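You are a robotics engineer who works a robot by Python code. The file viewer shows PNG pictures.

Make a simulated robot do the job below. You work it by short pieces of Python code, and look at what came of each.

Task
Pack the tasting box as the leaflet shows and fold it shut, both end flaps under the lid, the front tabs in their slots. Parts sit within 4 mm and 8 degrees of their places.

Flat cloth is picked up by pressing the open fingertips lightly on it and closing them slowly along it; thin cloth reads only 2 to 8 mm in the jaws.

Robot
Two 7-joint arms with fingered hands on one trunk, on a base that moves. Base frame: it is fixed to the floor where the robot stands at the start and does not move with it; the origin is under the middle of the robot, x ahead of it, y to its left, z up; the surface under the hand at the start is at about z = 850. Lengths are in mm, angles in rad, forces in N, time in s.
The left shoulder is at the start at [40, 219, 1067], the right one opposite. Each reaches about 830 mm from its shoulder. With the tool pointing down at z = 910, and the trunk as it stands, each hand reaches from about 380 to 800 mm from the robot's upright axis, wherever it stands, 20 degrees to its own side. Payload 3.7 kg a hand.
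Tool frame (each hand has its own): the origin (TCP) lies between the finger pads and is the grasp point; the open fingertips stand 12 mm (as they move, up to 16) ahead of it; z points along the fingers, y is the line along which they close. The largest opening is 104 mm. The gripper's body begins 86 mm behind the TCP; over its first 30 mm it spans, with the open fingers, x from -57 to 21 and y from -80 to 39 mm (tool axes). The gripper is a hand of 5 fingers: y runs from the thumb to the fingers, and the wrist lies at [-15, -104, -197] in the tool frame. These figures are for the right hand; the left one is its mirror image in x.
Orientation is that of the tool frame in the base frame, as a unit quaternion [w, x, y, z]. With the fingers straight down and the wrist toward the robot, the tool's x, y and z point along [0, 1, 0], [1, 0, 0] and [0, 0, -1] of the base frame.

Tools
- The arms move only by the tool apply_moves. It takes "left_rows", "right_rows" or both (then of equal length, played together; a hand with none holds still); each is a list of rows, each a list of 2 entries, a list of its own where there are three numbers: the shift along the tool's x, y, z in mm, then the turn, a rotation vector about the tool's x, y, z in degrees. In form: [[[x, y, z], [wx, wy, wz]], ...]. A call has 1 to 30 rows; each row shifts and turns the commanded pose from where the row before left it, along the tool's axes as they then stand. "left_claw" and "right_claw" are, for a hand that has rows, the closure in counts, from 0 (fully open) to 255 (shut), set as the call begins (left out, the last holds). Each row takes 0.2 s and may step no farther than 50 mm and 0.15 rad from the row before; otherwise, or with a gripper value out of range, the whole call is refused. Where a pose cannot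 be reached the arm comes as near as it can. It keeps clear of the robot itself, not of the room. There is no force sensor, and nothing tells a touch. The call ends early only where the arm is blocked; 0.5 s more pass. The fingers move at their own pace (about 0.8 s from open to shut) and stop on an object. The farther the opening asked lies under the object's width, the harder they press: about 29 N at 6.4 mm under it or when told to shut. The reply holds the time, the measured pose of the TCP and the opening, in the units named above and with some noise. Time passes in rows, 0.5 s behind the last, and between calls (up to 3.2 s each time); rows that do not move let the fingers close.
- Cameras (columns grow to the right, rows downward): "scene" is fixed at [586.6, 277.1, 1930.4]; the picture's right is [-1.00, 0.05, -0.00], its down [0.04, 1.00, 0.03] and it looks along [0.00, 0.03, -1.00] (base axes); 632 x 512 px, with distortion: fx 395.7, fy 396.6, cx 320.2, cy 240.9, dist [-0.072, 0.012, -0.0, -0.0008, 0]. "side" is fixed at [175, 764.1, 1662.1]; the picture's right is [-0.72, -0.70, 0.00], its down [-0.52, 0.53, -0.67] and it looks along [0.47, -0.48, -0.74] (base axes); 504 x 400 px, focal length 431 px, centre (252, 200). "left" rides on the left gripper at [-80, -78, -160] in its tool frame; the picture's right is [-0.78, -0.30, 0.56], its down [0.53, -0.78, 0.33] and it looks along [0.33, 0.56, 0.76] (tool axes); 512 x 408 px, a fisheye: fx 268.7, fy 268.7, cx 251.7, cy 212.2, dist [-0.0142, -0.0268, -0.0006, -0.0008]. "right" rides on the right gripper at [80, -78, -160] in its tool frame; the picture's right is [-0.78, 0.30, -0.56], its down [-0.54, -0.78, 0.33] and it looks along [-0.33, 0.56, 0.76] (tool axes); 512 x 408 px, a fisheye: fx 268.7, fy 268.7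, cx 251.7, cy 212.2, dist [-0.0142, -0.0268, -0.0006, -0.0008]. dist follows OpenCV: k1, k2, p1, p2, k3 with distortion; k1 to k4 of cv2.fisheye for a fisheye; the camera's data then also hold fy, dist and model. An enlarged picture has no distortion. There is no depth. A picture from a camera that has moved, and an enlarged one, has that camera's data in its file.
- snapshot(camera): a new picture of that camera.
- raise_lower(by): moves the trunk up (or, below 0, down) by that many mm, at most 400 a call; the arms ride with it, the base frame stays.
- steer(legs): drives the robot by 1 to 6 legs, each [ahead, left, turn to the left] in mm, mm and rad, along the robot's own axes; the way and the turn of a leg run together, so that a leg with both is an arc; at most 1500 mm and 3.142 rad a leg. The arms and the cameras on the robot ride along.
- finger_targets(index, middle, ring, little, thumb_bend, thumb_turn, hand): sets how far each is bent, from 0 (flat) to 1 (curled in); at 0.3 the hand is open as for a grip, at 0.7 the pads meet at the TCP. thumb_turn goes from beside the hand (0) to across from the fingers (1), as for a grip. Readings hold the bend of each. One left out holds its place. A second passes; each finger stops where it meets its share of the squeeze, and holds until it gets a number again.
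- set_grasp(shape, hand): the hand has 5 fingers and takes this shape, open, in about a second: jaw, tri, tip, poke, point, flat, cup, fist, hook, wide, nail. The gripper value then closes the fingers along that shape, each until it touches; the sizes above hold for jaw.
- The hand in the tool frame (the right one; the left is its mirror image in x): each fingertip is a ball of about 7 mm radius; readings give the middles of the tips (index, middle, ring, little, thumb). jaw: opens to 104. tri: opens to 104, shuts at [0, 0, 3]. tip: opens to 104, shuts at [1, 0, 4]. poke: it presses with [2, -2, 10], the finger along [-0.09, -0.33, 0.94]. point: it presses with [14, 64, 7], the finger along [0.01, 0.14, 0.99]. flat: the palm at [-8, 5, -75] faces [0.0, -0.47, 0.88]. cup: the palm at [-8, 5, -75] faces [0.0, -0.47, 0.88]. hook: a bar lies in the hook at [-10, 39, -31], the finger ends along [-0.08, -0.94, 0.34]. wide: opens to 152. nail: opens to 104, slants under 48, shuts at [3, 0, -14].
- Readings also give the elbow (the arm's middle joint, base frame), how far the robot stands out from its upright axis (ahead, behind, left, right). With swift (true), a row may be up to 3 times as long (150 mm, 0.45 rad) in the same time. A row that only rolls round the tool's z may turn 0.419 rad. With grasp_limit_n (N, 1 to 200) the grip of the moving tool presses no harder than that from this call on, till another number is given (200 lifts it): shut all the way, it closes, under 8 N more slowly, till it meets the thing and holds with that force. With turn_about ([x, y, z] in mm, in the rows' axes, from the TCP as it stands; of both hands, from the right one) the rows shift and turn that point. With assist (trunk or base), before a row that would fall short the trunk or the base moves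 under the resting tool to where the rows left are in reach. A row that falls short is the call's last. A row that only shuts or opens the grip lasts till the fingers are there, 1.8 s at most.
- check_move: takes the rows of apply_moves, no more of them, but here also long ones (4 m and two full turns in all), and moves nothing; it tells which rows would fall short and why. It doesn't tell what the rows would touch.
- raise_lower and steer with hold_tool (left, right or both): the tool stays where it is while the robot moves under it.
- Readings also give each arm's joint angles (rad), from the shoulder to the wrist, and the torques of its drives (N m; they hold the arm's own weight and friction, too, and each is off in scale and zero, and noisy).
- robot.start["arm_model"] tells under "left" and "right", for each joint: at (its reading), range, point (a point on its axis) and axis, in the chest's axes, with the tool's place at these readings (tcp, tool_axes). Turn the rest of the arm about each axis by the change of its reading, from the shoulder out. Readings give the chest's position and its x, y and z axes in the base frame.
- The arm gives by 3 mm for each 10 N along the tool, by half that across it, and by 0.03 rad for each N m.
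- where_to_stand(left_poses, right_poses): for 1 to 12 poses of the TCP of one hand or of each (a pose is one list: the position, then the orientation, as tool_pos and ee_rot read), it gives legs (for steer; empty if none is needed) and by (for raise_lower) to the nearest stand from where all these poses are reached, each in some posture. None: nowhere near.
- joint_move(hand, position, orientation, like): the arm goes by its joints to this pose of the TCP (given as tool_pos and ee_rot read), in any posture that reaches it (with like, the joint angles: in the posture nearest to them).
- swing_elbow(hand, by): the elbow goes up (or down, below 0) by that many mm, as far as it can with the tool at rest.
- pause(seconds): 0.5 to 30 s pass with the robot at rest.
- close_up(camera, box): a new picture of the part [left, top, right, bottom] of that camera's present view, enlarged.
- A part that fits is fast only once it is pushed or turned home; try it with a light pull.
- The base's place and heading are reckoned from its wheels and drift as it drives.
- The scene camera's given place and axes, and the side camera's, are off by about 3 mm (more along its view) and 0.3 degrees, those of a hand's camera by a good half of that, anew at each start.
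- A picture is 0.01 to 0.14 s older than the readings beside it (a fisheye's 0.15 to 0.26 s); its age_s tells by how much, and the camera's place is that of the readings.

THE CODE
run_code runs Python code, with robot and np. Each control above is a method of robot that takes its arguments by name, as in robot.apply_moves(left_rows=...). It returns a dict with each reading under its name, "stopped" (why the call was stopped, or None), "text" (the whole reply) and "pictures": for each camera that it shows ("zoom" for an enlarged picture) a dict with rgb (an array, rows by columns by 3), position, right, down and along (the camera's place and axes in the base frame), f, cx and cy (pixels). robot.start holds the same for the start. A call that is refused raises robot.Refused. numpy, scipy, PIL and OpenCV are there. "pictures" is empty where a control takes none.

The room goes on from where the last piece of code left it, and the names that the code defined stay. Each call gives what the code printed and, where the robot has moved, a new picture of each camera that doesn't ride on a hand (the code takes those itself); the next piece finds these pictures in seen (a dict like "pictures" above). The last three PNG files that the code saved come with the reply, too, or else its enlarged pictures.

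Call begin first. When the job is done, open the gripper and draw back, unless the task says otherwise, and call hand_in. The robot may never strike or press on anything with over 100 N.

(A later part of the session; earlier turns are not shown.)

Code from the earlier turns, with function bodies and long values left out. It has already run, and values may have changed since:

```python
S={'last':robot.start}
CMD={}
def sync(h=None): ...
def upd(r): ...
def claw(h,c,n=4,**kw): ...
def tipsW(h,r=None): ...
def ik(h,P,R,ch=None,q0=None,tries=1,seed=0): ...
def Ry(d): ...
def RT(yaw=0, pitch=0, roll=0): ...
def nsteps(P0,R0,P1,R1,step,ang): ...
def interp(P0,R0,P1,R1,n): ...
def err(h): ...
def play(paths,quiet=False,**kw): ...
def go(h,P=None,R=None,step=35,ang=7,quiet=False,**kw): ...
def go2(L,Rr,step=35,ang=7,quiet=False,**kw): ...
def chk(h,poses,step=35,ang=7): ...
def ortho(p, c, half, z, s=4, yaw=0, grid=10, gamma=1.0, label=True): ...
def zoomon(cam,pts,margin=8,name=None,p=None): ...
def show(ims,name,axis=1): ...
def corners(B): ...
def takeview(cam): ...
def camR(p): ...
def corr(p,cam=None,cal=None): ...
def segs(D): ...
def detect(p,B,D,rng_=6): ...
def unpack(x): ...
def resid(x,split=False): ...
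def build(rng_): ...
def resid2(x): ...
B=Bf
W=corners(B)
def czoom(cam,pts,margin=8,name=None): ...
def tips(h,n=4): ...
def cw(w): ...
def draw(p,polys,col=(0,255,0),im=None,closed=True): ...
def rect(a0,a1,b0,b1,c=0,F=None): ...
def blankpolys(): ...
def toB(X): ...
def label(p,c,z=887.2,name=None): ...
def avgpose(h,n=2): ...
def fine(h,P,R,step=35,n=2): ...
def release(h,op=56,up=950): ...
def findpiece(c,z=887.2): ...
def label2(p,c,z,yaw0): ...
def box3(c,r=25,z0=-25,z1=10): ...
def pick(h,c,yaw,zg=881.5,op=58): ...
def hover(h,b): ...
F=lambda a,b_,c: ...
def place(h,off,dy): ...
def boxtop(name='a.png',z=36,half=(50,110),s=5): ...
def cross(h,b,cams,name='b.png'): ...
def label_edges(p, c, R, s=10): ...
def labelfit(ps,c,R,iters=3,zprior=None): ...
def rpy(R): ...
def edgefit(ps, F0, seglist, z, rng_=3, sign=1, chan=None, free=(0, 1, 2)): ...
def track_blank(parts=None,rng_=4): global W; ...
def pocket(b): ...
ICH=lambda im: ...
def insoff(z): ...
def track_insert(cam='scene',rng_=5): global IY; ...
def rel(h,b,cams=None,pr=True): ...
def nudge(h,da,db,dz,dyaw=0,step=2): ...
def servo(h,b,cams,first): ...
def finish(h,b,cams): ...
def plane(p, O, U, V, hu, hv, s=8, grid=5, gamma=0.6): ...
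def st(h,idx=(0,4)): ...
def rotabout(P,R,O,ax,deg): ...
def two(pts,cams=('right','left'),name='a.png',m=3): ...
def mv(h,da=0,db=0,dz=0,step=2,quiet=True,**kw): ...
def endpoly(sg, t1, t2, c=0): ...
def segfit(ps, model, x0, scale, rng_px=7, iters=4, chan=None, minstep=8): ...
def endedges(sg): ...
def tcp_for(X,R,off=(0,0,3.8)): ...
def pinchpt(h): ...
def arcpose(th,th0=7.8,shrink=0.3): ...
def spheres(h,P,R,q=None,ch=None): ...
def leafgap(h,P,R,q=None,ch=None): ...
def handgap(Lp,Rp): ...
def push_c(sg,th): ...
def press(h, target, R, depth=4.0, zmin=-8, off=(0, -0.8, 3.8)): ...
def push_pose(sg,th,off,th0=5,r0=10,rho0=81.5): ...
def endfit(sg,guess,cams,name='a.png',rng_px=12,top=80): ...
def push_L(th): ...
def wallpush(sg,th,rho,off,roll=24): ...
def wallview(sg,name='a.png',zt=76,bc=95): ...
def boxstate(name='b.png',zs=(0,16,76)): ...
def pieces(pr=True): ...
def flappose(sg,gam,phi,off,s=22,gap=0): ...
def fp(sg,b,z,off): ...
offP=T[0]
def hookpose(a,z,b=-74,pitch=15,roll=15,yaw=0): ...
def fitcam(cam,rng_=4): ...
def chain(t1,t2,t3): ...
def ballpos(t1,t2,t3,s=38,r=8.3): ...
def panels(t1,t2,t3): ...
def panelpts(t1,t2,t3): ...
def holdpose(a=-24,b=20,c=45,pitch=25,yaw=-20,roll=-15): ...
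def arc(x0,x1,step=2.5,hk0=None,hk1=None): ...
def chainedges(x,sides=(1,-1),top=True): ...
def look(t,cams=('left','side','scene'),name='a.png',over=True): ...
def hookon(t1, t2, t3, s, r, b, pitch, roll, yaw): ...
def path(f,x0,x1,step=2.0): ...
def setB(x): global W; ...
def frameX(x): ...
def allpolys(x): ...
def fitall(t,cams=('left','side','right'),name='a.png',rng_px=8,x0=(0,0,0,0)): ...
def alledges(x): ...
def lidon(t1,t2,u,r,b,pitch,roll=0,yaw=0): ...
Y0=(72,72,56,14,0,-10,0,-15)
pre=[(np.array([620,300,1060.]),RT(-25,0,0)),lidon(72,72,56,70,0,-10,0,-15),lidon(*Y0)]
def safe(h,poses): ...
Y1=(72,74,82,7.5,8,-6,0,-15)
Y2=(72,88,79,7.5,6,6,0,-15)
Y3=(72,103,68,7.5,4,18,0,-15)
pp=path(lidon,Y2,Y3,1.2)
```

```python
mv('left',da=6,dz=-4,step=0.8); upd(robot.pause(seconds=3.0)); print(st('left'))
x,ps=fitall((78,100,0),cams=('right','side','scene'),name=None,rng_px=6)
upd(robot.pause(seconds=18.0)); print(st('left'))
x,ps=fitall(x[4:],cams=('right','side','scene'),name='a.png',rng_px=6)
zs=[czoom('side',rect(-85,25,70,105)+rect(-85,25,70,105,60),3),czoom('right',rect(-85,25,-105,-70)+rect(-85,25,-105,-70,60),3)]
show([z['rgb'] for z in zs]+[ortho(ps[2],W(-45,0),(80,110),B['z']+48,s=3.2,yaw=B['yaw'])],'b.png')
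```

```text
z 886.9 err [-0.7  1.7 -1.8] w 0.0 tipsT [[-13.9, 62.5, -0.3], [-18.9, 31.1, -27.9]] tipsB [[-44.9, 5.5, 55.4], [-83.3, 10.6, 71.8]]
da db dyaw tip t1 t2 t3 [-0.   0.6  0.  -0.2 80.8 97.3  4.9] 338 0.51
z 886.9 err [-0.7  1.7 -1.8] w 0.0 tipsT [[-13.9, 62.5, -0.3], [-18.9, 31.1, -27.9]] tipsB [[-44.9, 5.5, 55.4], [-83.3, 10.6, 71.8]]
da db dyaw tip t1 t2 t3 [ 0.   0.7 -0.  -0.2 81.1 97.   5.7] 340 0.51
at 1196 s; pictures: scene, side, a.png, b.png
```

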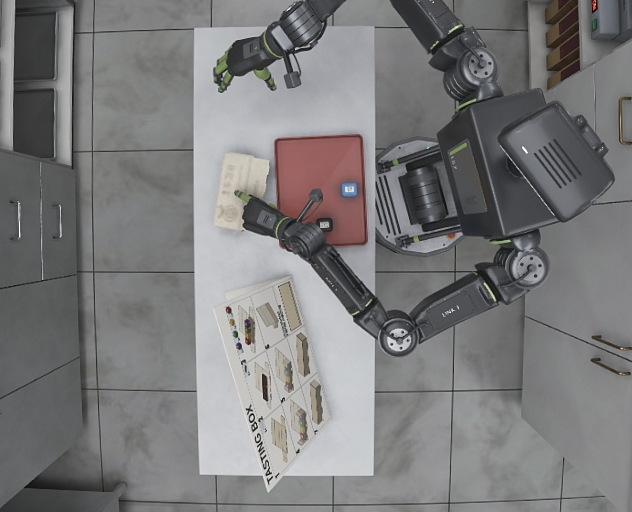

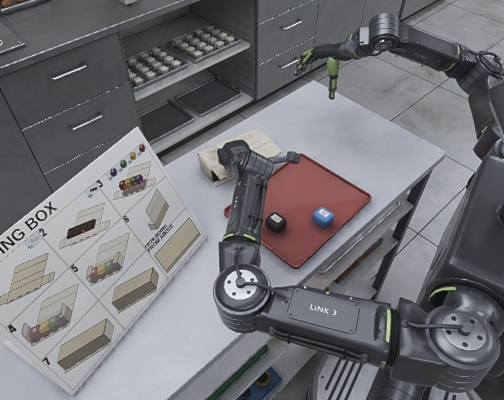

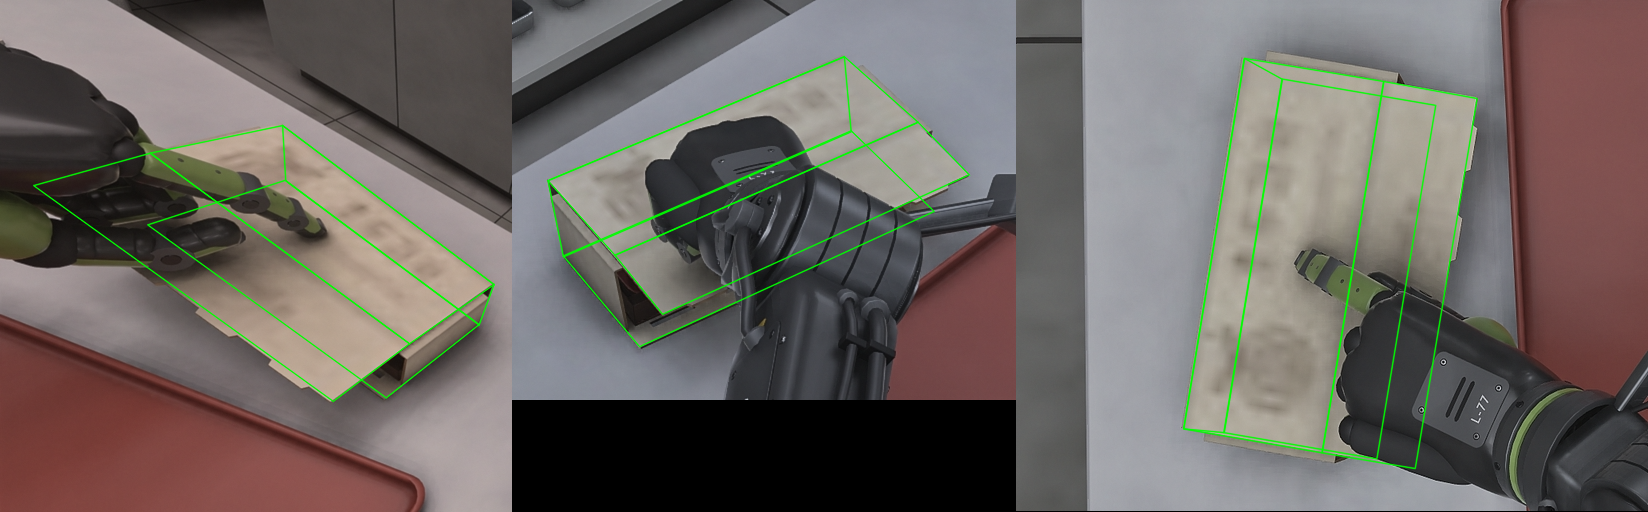

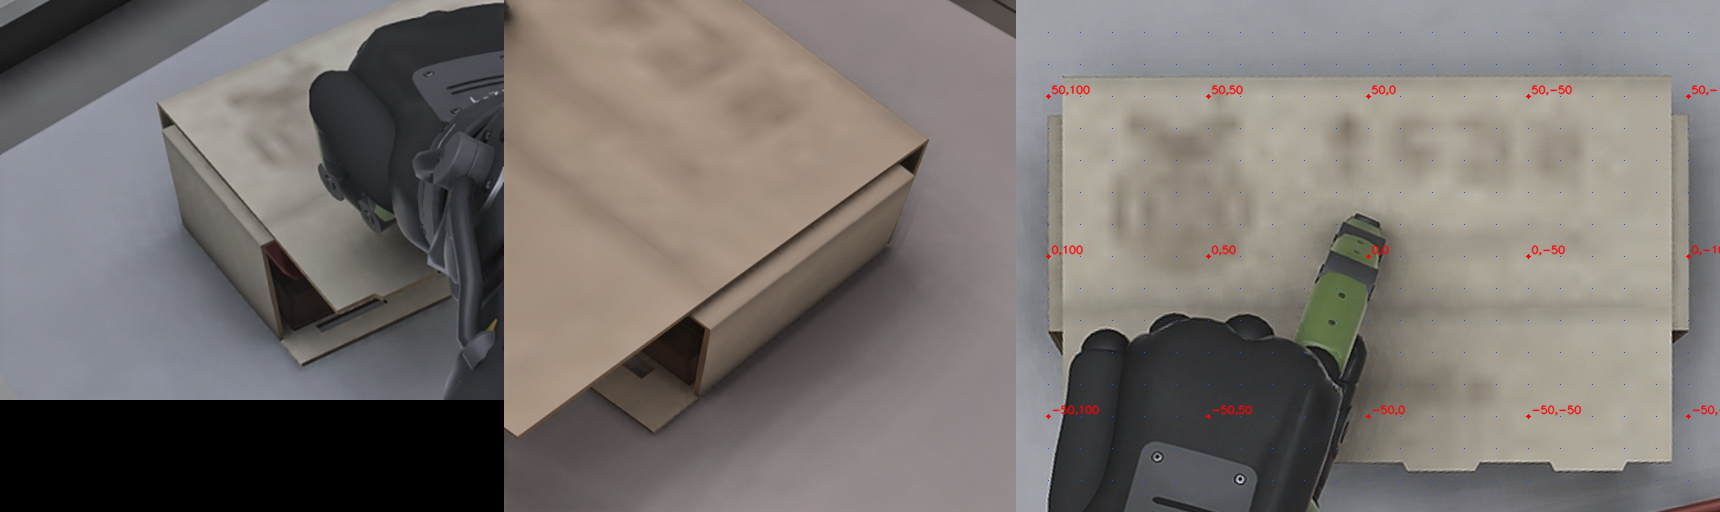

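```python
pp=[]
for Y in [(76,92,62,8,5,10,0,-15),(73,80,64,8,5,2,0,-15),(72,78,70,25,5,0,0,-15)]: pp.append(lidon(*Y))
if safe('left',pp):
    for p in pp: go('left',*p,step=3,quiet=True)
    go('left',CMD['left'][0]+[-50,0,45],step=12,quiet=True)
    go('left',[610,290,990],RT(-5,15,0),step=20,quiet=True)
JT={}
for c in (0,15,30,45,60,75,90,105):
    claw('right',c,5); r=S['last']; JT[c]=np.array(r['right_fingertips']); print(c,r['right_gripper_width'],r['right_fingertips'],r['right_bend'])
claw('right',0,6); print(S['last']['right_fingertips'])
x,ps=fitall((73,79,0),cams=('left','side','scene','right'),name='a.png',rng_px=8)
```

```text
0 97.7 [[6.4, 57.4, 3.0], [-11.6, 59.7, 4.0], [-26.4, 60.1, -0.1], [-42.7, 57.1, -19.0], [0.5, -60.0, 2.9]] [0.31, 0.3, 0.3, 0.3, 0.34, 0.97]
15 95.5 [[6.1, 56.7, 2.9], [-10.6, 55.9, 3.9], [-27.3, 56.5, -0.5], [-42.6, 54.6, -17.8], [-0.2, -56.6, 1.3]] [0.33, 0.32, 0.32, 0.33, 0.33, 0.97]
30 90.2 [[6.2, 52.5, 4.8], [-11.6, 53.0, 4.2], [-26.7, 54.5, 0.5], [-42.5, 52.7, -17.3], [0.1, -52.9, 3.4]] [0.34, 0.35, 0.35, 0.35, 0.37, 0.98]
45 85.6 [[6.4, 49.4, 4.6], [-11.2, 49.8, 3.9], [-27.1, 50.8, -0.2], [-43.5, 50.9, -16.3], [0.1, -51.3, 3.1]] [0.37, 0.37, 0.37, 0.37, 0.37, 0.98]
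60 80.3 [[5.9, 47.0, 3.7], [-10.5, 46.9, 4.7], [-26.4, 47.3, -1.0], [-43.2, 48.4, -15.3], [-0.4, -46.7, 2.8]] [0.39, 0.39, 0.4, 0.41, 0.39, 0.99]
75 74.1 [[6.0, 43.3, 4.0], [-11.1, 44.2, 3.1], [-26.6, 43.9, 0.5], [-41.6, 46.3, -13.8], [-0.1, -44.8, 3.7]] [0.42, 0.42, 0.42, 0.42, 0.41, 0.99]
90 68.5 [[5.4, 41.2, 4.0], [-11.3, 40.8, 3.4], [-27.4, 42.3, 0.9], [-41.6, 43.5, -13.1], [0.2, -41.1, 2.7]] [0.44, 0.44, 0.44, 0.43, 0.44, 0.99]
105 60.5 [[5.4, 37.4, 3.8], [-10.9, 37.5, 3.8], [-27.9, 37.5, -0.5], [-43.0, 40.0, -13.5], [0.1, -37.9, 3.0]] [0.47, 0.47, 0.47, 0.47, 0.47, 1.0]
[[5.8, 57.7, 2.8], [-11.0, 58.7, 3.6], [-27.2, 59.1, -0.5], [-43.1, 57.0, -19.4], [-0.5, -59.1, 1.2]]
da db dyaw tip t1 t2 t3 [-0.7  0.5  0.1 -1.  72.  78.   8. ] 520 0.75
at 1234 s; pictures: scene, side, a.png
```

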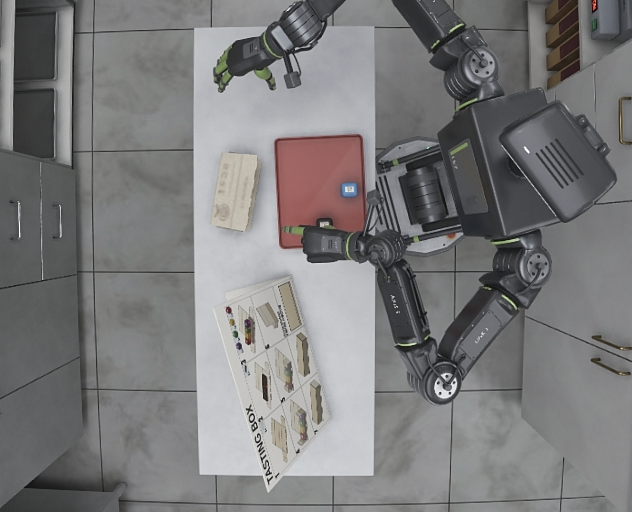

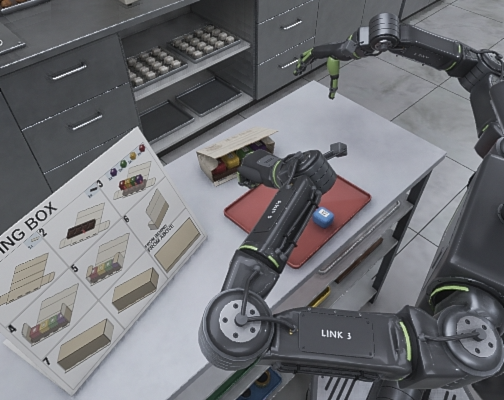

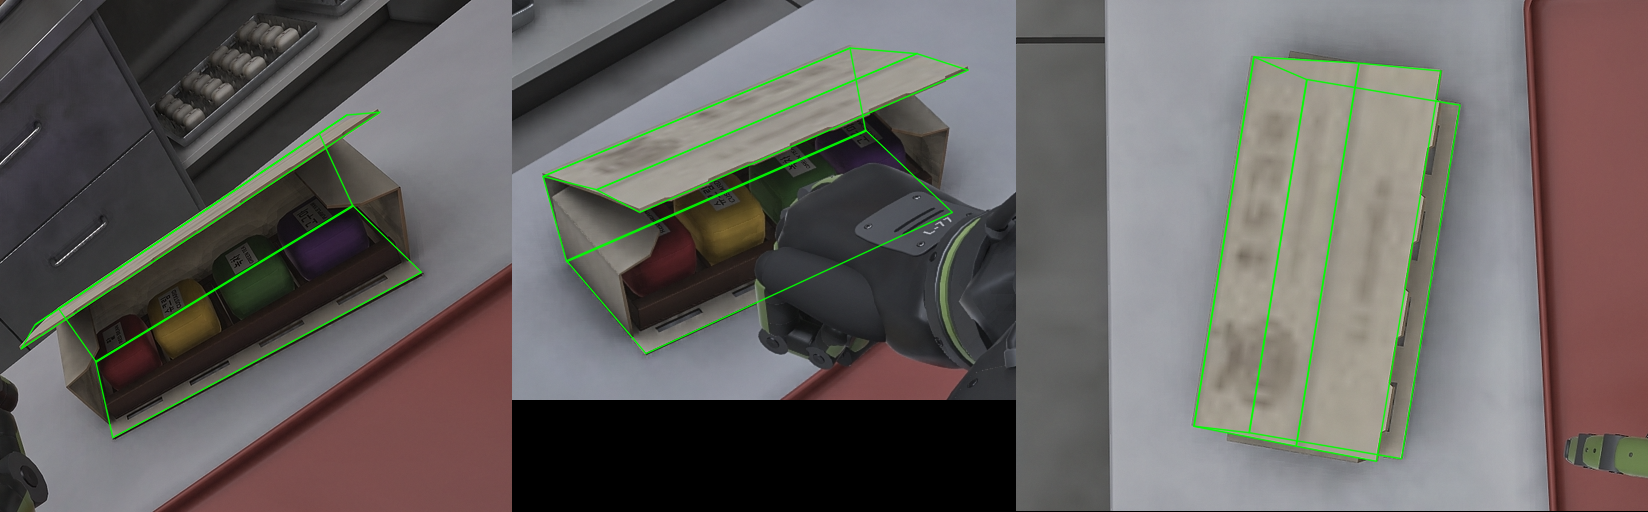

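```python
def thoff(c): return np.array([0,-(59.5-0.2045*c),2.8])
def thumbon(t1,t2,t3,s,r,c,b=0,pitch=10,roll=0,yaw=0):
    a,z=ballpos(t1,t2,t3,s,r); R=RT(B['yaw']+yaw,pitch,roll); return tcp_for(W(a,b,z),R,thoff(c)),R
def campose(h,camB,yaw,pitch,roll=0):
    R=RT(B['yaw']+yaw,pitch,roll); return W(*camB)-R@np.array([-80 if h=='left' else 80,-78,-160]),R
KF=[(72,78,8,33,25,0),(72,78,8,33,8.5,0),(85,91,22,33,8.5,0),(89,91,45,33,8.3,0),(89,90,65,33,8,35),(89,88,80,33,7.8,53),(89,88,92,33,7.8,68)]
cands=[((-370,-10,150),12,40,0),((-370,30,150),0,40,0),((-350,60,140),-5,42,0),((-380,60,130),-5,45,-10)]
for c in cands:
    Lp=campose('left',*c); e,q,el=ik('left',*Lp)[0]
    print(c,'tcp',np.round(Lp[0]),'ik',round(e,1),np.round(el),'leaf',round(leafgap('left',*Lp,q)),'low',round(min(c_[2]-r_ for c_,r_ in spheres('left',*Lp,q))),'gap',[round(handgap(Lp,thumbon(*k))) for k in KF],chk('left',[Lp])[:60])
print(chk('right',[thumbon(72,78,8,33,80,0,-60)]+[thumbon(*k) for k in KF]))
for k in KF:
    P,R=thumbon(*k); c=k[5]; print(k,np.round(toB(P+R@thoff(c)),1),np.round(toB(P+R@[6,59-0.205*c,3.8]),1))
```

```text
((-370, -10, 150), 12, 40, 0) tcp [639. 307. 929.] ik 0.0 [ 355.  606. 1038.] leaf 98 low 913 gap [144, 130, 80, 67, 61, 62, 63] every row is in reach
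left fingertips at the last pose, as n
((-370, 30, 150), 0, 40, 0) tcp [661. 311. 929.] ik 0.0 [ 325.  629. 1022.] leaf 75 low 913 gap [131, 117, 67, 55, 49, 49, 50] every row is in reach
left fingertips at the last pose, as n
((-350, 60, 140), -5, 42, 0) tcp [692. 319. 924.] ik 0.0 [ 319.  630. 1004.] leaf 46 low 907 gap [122, 108, 58, 49, 45, 44, 43] every row is in reach
left fingertips at the last pose, as n
((-380, 60, 130), -5, 45, -10) tcp [665. 295. 915.] ik 0.0 [296. 632. 963.] leaf 66 low 895 gap [141, 126, 73, 61, 54, 54, 54] every row is in reach
left fingertips at the last pose, as n
every row is in reach
right fingertips at the last pose, as now bent (base frame): [[864.0, 159.0, 891.0], [862.0, 142.0, 890.0], [859.0, 127.0, 894.0], [849.0, 112.0, 912.0], [750.0, 178.0, 872.0]]
(72, 78, 8, 33, 25, 0) [-66.3  -0.  118.6] [ 50.5   6.  138.2]
(72, 78, 8, 33, 8.5, 0) [-72.5  -0.  103.3] [ 44.4   6.  122.9]
(85, 91, 22, 33, 8.5, 0) [-99.8  -0.   52.2] [17.1  6.  71.8]
(89, 91, 45, 33, 8.3, 0) [-98.6   0.   32. ] [18.2  6.  51.6]
(89, 90, 65, 33, 8, 35) [-91.1   0.   24.6] [11.7  6.  41.7]
(89, 88, 80, 33, 7.8, 53) [-84.3  -0.   22.9] [11.2  6.  38.7]
(89, 88, 92, 33, 7.8, 68) [-77.7   0.   20.4] [11.8  6.  35.2]
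at 1239 s; pictures: scene, side
```

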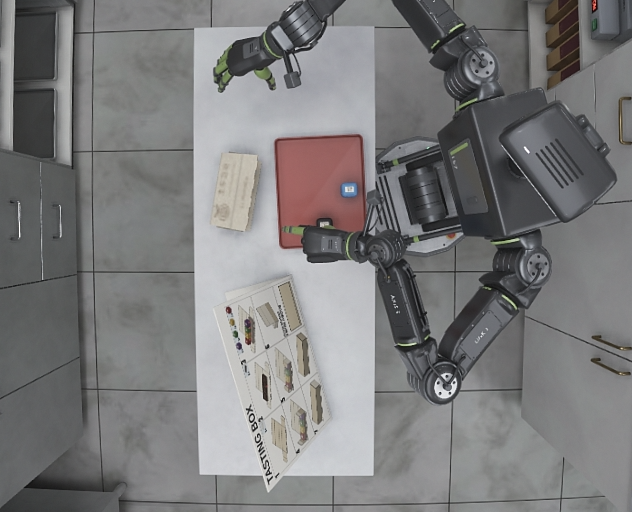

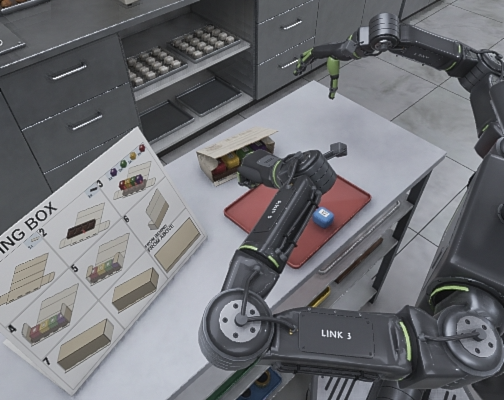

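```python
LV=campose('left',(-370,-10,150),12,40,0); go('left',*LV,step=15)
go('right',*thumbon(72,78,8,33,80,0,-60),step=30,quiet=True); go('right',*thumbon(*KF[0]),step=20,quiet=True)
go('right',*thumbon(*KF[1]),step=4,quiet=True); print(st('right',(4,0,1)))
play({'right':path(thumbon,KF[1],KF[2],1.8)}); upd(robot.pause(seconds=2.0)); print(st('right',(4,0,1)))
x,ps=fitall(KF[2][:3],cams=('left','side','right','scene'),name='a.png',rng_px=10)
```

```text
left at [639.8 307.7 927.2] err [ 0.4  0.4 -1.5] [ 0.2 -0.1 -0.2]
z 969.5 err [-0.3  0.4  2. ] w 93.3 tipsT [[-0.5, -59.1, 1.2], [5.8, 57.7, 2.8], [-11.0, 58.7, 3.6]] tipsB [[-72.8, -0.2, 106.8], [42.5, 6.2, 125.7], [43.6, -10.6, 125.1]]
right at [799.9 167.4 917.2] err [ 1.1 -0.   0.7] [-0.2  0.1  0. ]
z 918.3 err [ 0.8 -0.4  1.8] w 91.4 tipsT [[-0.1, -55.8, 2.2], [5.8, 57.7, 2.8], [-11.0, 58.7, 3.6]] tipsB [[-95.4, -0.3, 55.3], [16.5, 5.5, 74.4], [17.6, -11.3, 73.8]]
da db dyaw tip t1 t2 t3 [ 0.4  0.5  0.1  0.  80.2 98.5  5.1] 493 0.52
at 1266 s; pictures: scene, side, a.png
```

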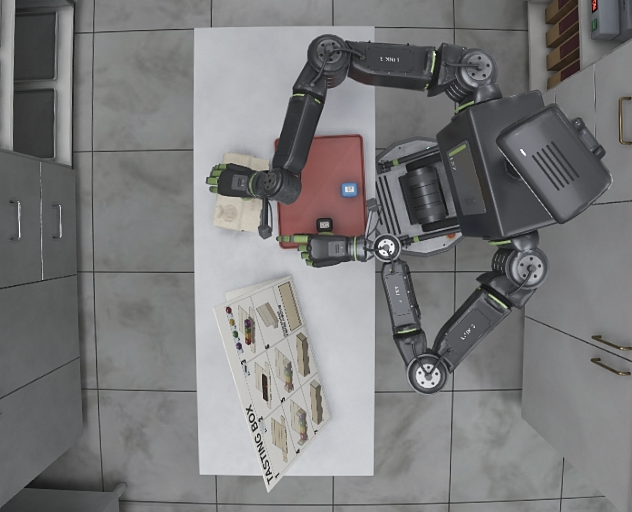

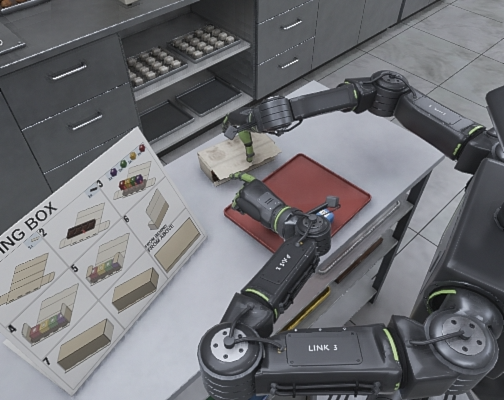

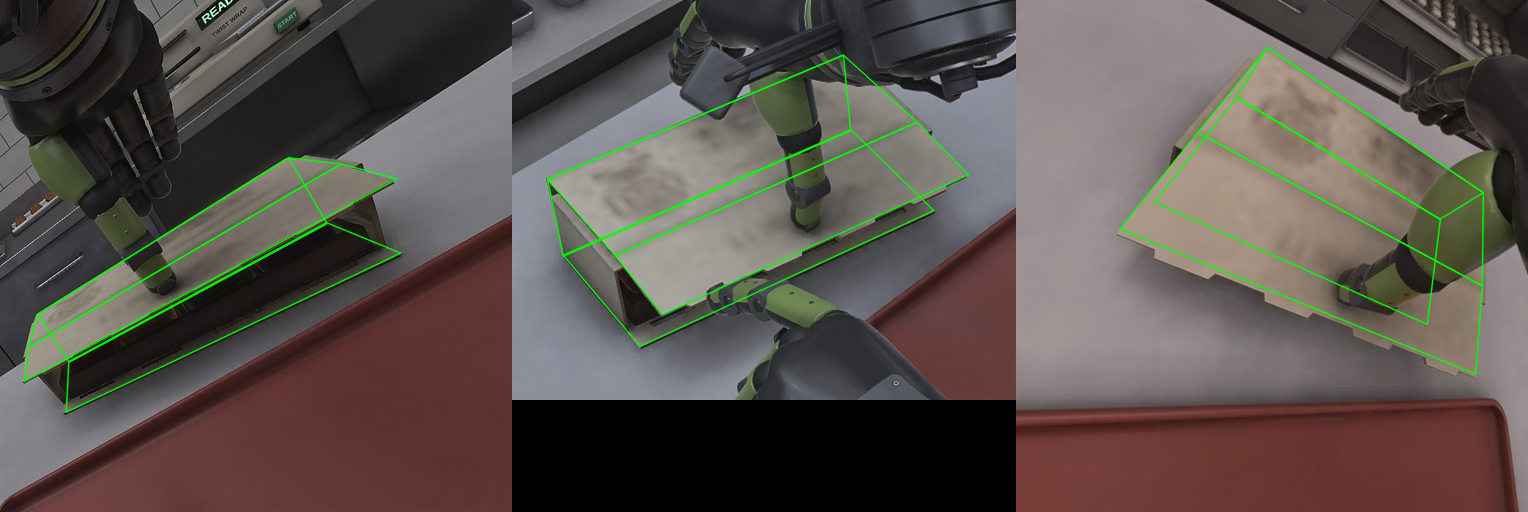

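```python
def thumbto(a,z,c,step=1.2,b=0,pitch=10,quiet=True):
    R=RT(B['yaw'],pitch,0); go('right',tcp_for(W(a,b,z),R,thoff(c)),R,step=step,quiet=quiet)
thumbto(-104,51,0); thumbto(-103,42,0); upd(robot.pause(seconds=2.0)); print(st('right',(4,0,1)))
x,ps=fitall((87,92,28),cams=('left','side','right','scene'),name='a.png',rng_px=12)
show([p['rgb'] for p in ps[:3]],'b.png')
```

```text
z 910.9 err [-1.1  0.3  4.7] w 90.7 tipsT [[1.3, -54.9, 0.7], [5.8, 57.7, 2.8], [-11.0, 58.7, 3.6]] tipsB [[-99.9, 1.4, 49.6], [11.3, 5.8, 66.9], [12.5, -11.0, 66.3]]
da db dyaw tip t1 t2 t3 [ 0.3  0.5 -0.   0.8 83.2 95.3 18.1] 499 0.92
at 1280 s; pictures: scene, side, a.png, b.png
```

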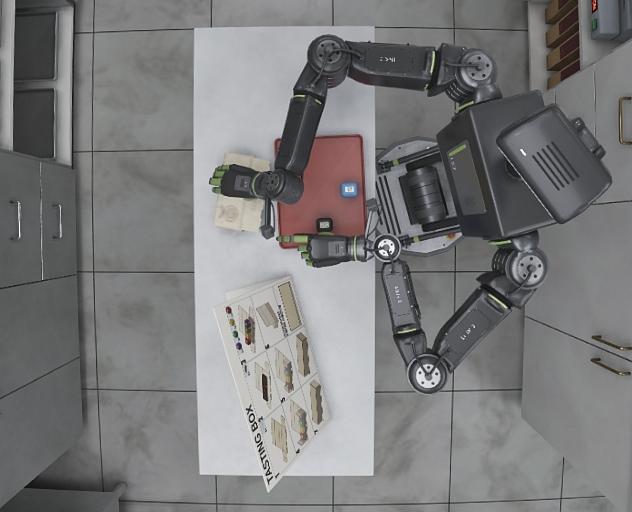

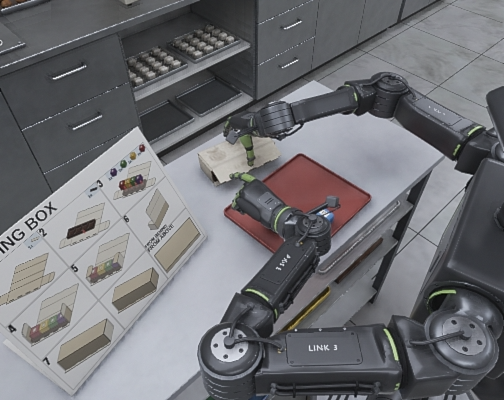

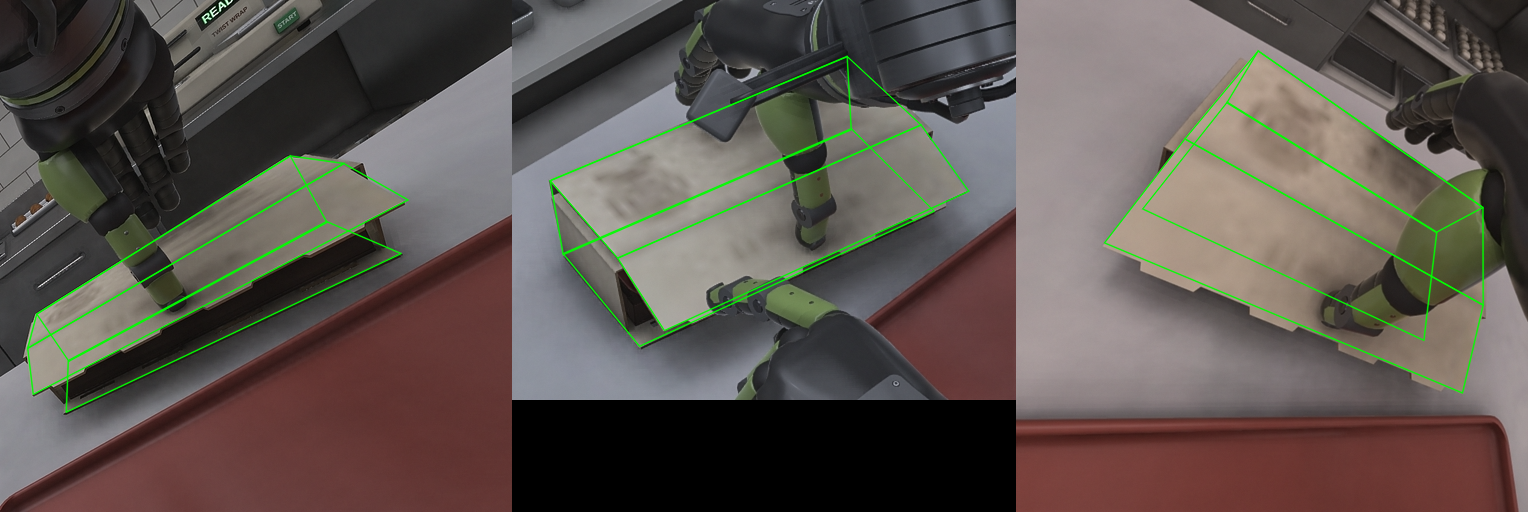

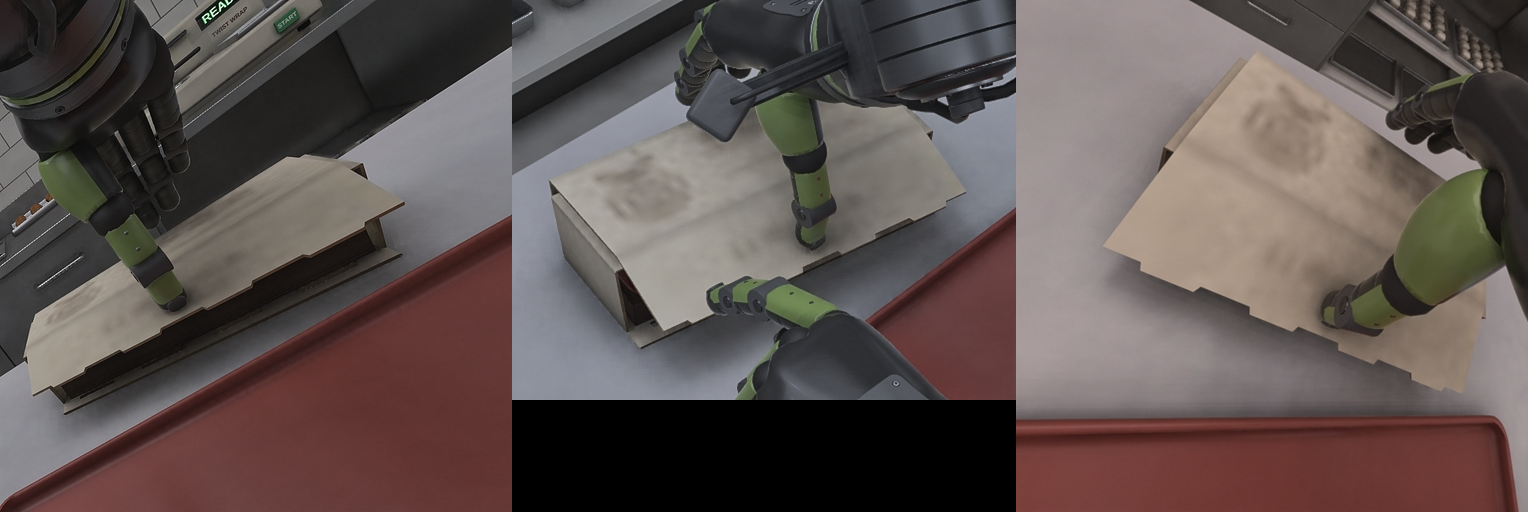

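```python
print(S['last']['right_joint torques'])
def fing(v,**kw):
    upd(robot.finger_targets(hand='right',index=v,middle=v,ring=v,little=min(v,0.3),**kw)); print('bend',S['last']['right_bend'],st('right',(4,0,1,2)))
fing(0.21)
thumbto(-102,32,0); upd(robot.pause(seconds=3.0)); print(st('right',(4,0,1)),S['last']['right_joint torques'])
x,ps=fitall((86,93,38),cams=('left','side','right','scene'),name='a.png',rng_px=12)
show([p['rgb'] for p in ps[:3]],'b.png')
```

```text
[15.6, -1.32, 3.15, 1.67, -0.37, 0.01, 0.15]
bend [0.22, 0.21, 0.21, 0.21, 0.34, 0.98] z 910.9 err [-1.  -0.   4.7] w 111.9 tipsT [[0.6, -54.4, 2.1], [7.0, 70.5, -3.1], [-11.8, 74.7, 0.9], [-28.0, 71.3, -5.0]] tipsB [[-99.0, 0.4, 48.3], [23.1, 6.7, 74.9], [27.9, -12.1, 71.7], [23.5, -28.3, 77.0]]
z 899.0 err [-1.3 -0.6  2.8] w 112.1 tipsT [[0.1, -56.7, 1.6], [7.0, 70.5, -3.1], [-11.8, 74.7, 0.9]] tipsB [[-100.6, -0.7, 36.5], [23.9, 6.1, 63.0], [28.7, -12.7, 59.8]] [15.6, -1.09, 3.14, 1.64, -0.49, 0.01, 0.19]
da db dyaw tip t1 t2 t3 [-1.5  0.4  0.1  0.3 82.5 95.3 36.1] 499 1.24
at 1288 s; pictures: scene, side, a.png, b.png
```

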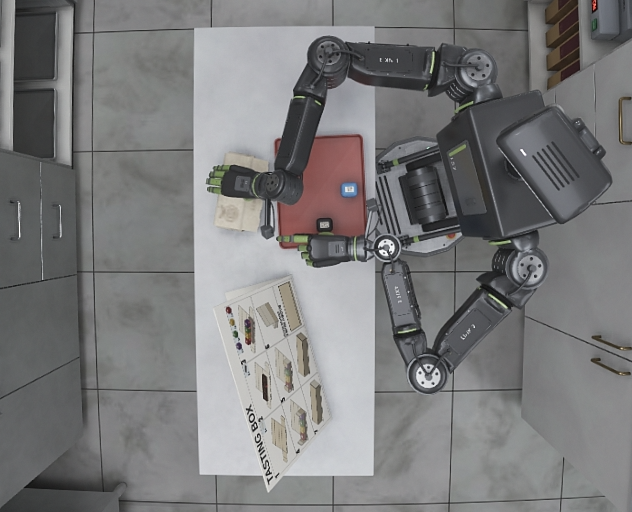

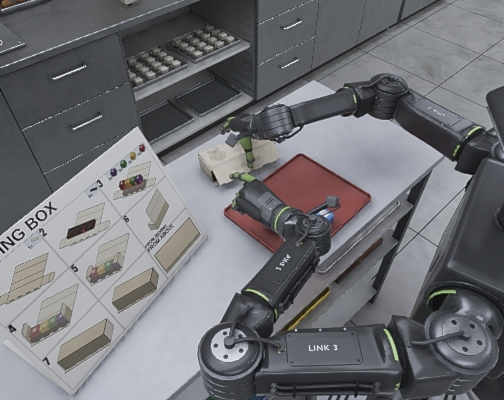

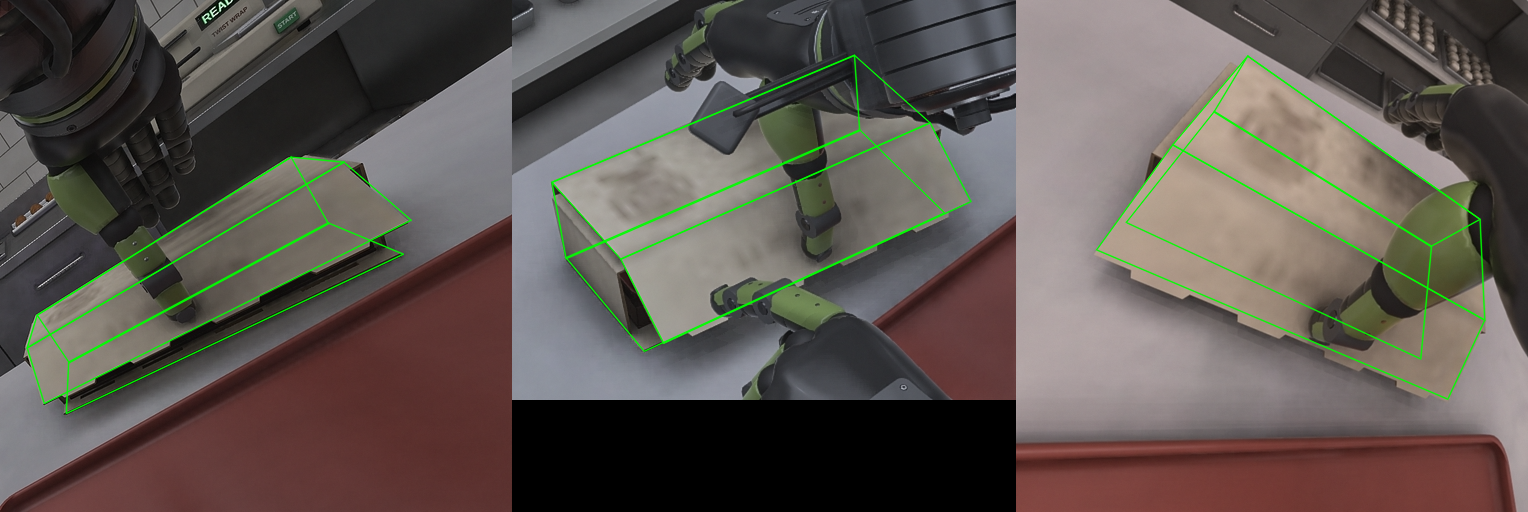

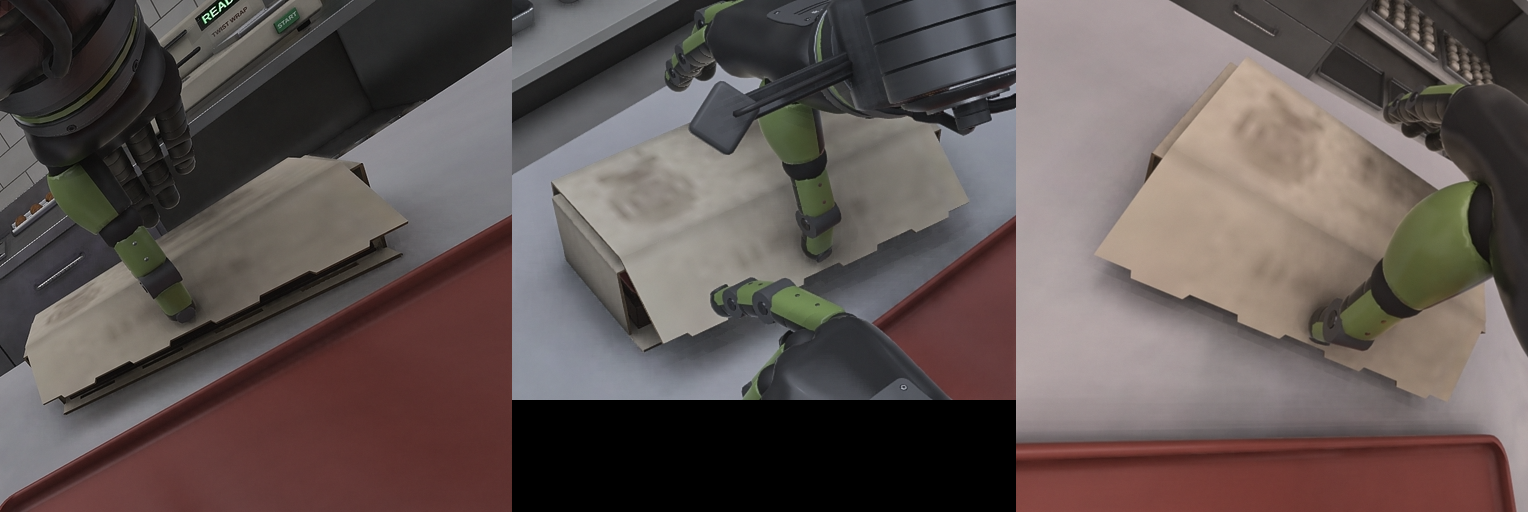

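```python
R2=RT(B['yaw'],2,0); tgt=(tcp_for(W(-102,0,32),R2,thoff(0)),R2)
if safe('right',[tgt,(tcp_for(W(-78,0,18),R2,thoff(0)),R2)]):
    go('right',*tgt,step=1.5,ang=0.8,quiet=True); print(st('right',(4,0,1,2)))
    claw('right',0,1,grasp_limit_n=6) if False else None
    fing(0.26); fing(0.30)
    x,ps=fitall((84,94,38),cams=('left','side','right','scene'),name='a.png',rng_px=8)
    show([p['rgb'] for p in ps[:3]],'b.png')
```

```text
z 891.3 err [-0.5  0.3  3.3] w 113.2 tipsT [[-1.3, -56.4, 0.7], [7.0, 70.5, -3.1], [-11.8, 74.7, 0.9], [-27.9, 71.3, -4.3]] tipsB [[-99.5, -1.1, 37.6], [27.2, 7.1, 45.5], [31.5, -11.7, 41.8], [27.9, -27.8, 46.9]]
bend [0.26, 0.26, 0.26, 0.26, 0.38, 0.98] z 891.1 err [-0.4  0.1  3.1] w 106.7 tipsT [[-0.5, -58.1, 0.6], [6.8, 64.2, 1.3], [-10.9, 65.8, 3.1], [-27.0, 66.6, -1.7]] tipsB [[-101.0, -0.4, 37.4], [21.2, 6.7, 40.7], [22.9, -11.0, 39.1], [23.5, -27.1, 43.9]]
bend [0.31, 0.3, 0.3, 0.3, 0.38, 0.97] z 891.6 err [ 0.4 -0.2  3.6] w 100.1 tipsT [[-0.5, -58.1, 0.6], [5.7, 57.2, 3.1], [-11.6, 59.3, 3.6], [-27.5, 59.5, -0.4]] tipsB [[-100.2, -0.7, 37.6], [15.1, 5.6, 39.5], [17.3, -11.7, 39.2], [17.3, -27.5, 43.2]]
da db dyaw tip t1 t2 t3 [ 0.8  0.4  0.1  0.2 87.  91.8 35. ] 468 0.51
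at 1293 s; pictures: scene, side, a.png, b.png
```

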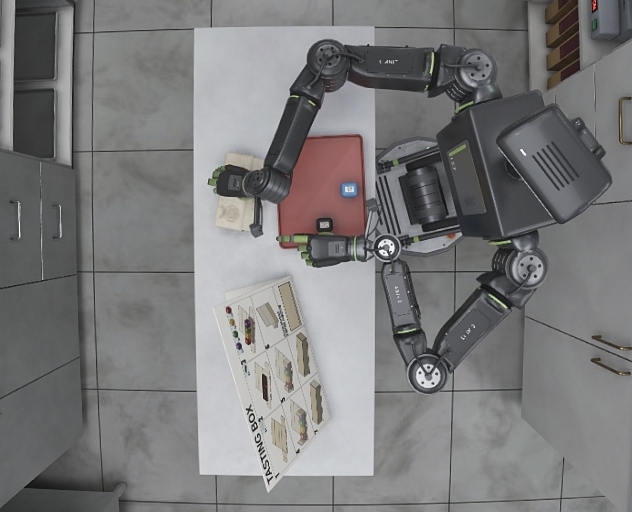

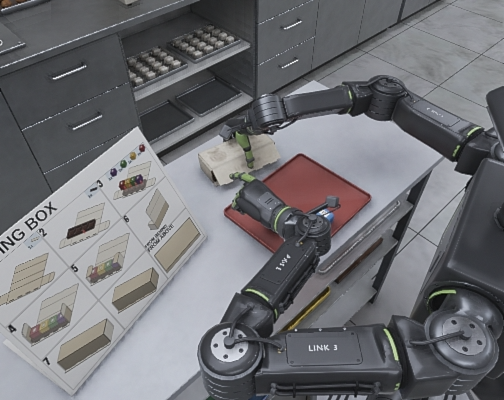

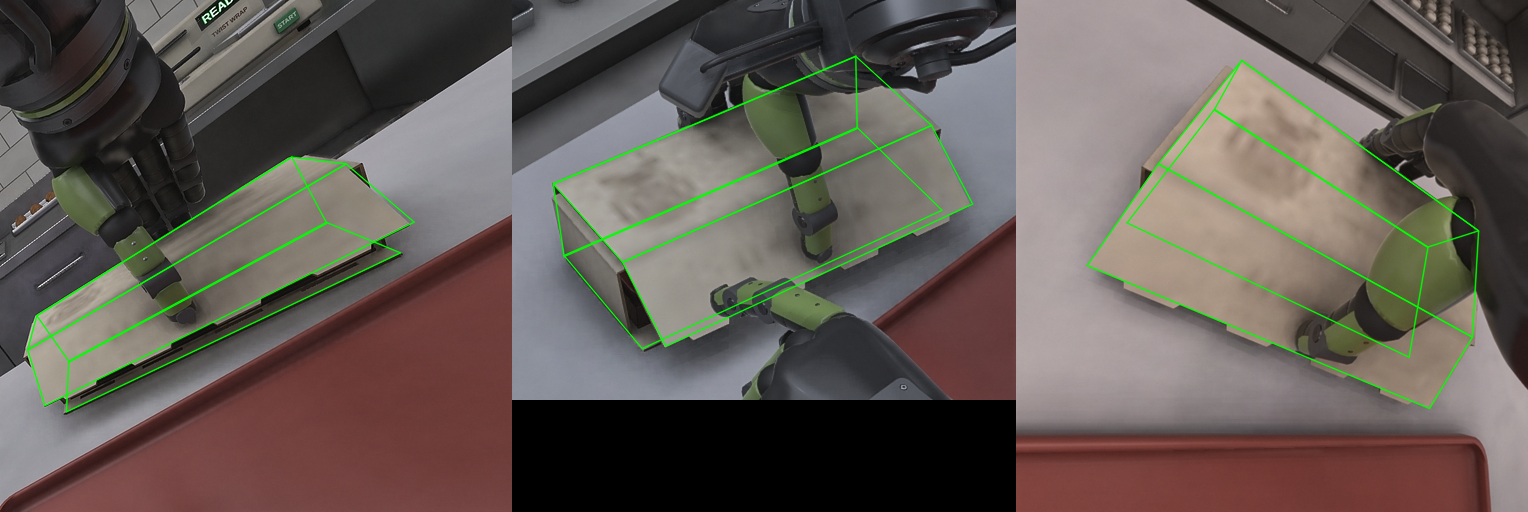

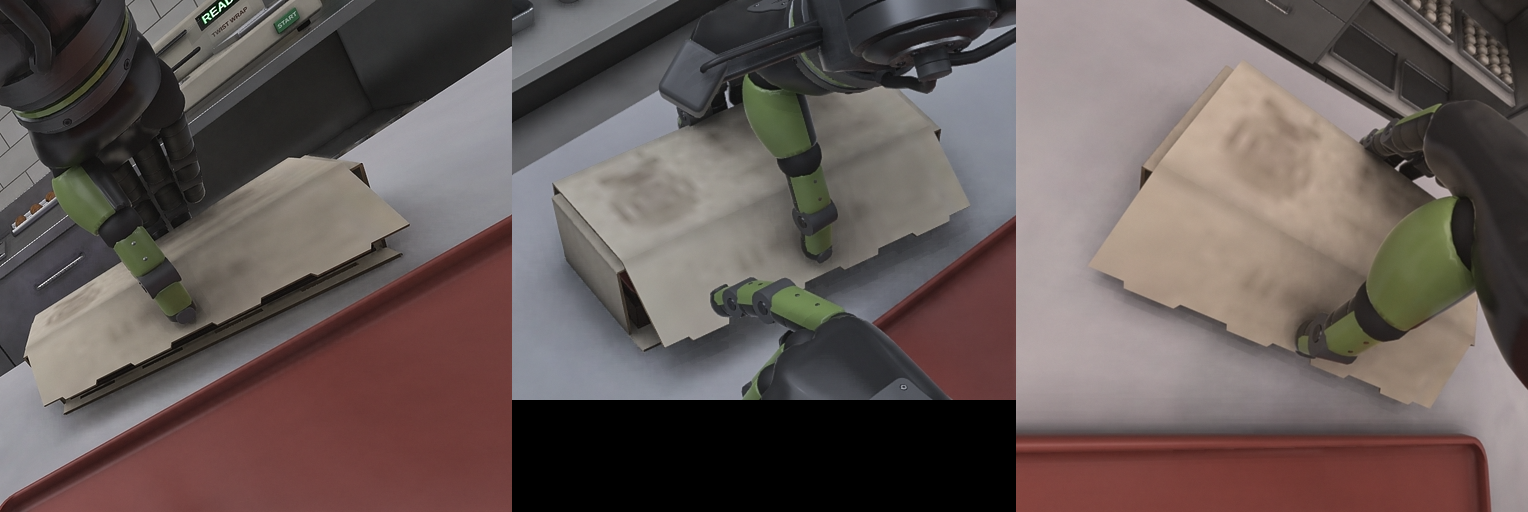

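```python
def fstep(a,z,pitch,af=11.5,step=1.2):
    R=RT(B['yaw'],pitch,0); go('right',tcp_for(W(a,0,z),R,thoff(0)),R,step=step,ang=0.8,quiet=True)
    P=toB(CMD['right'][0]); p=np.radians(pitch); y=(af-P[0]-3.5*np.sin(p))/np.cos(p); v=0.30+(58.8-y)/128
    upd(robot.finger_targets(hand='right',index=v-0.004,middle=v,ring=v,little=0.3)); T=[np.round(toB(t),1).tolist() for t in tipsW('right')]
    print((a,z),'v %.3f'%v,'err',err('right')[0],'thumb',T[4],'idx',T[0],'mid',T[1],'thT',S['last']['right_fingertips'][4])
fstep(-102,32,2,12.5); fstep(-100,27,4,12); fstep(-97,22,6,12); upd(robot.pause(seconds=2.0))
x,ps=fitall((88,92,52),cams=('left','side','right','scene'),name='a.png',rng_px=10)
show([p['rgb'] for p in ps[:3]],'b.png')
```

```text
(-102, 32) v 0.329 err [ 0.3 -0.2  3.4] thumb [-100.3, -0.7, 37.6] idx [15.0, 5.7, 39.0] mid [14.3, -10.8, 38.1] thT [-0.5, -58.1, 0.6]
(-100, 27) v 0.347 err [-0.7  0.1  4. ] thumb [-97.2, -0.1, 33.3] idx [15.3, 6.1, 38.1] mid [12.9, -11.9, 38.2] thT [-0.1, -55.8, 0.8]
(-97, 22) v 0.369 err [-1.5  0.2  4. ] thumb [-95.0, -0.2, 28.6] idx [11.3, 6.0, 36.4] mid [11.5, -11.0, 36.1] thT [-0.1, -55.8, 0.8]
da db dyaw tip t1 t2 t3 [-1.7  0.3 -0.3  0.3 87.5 92.6 53.2] 463 1.01
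at 1301 s; pictures: scene, side, a.png, b.png
```

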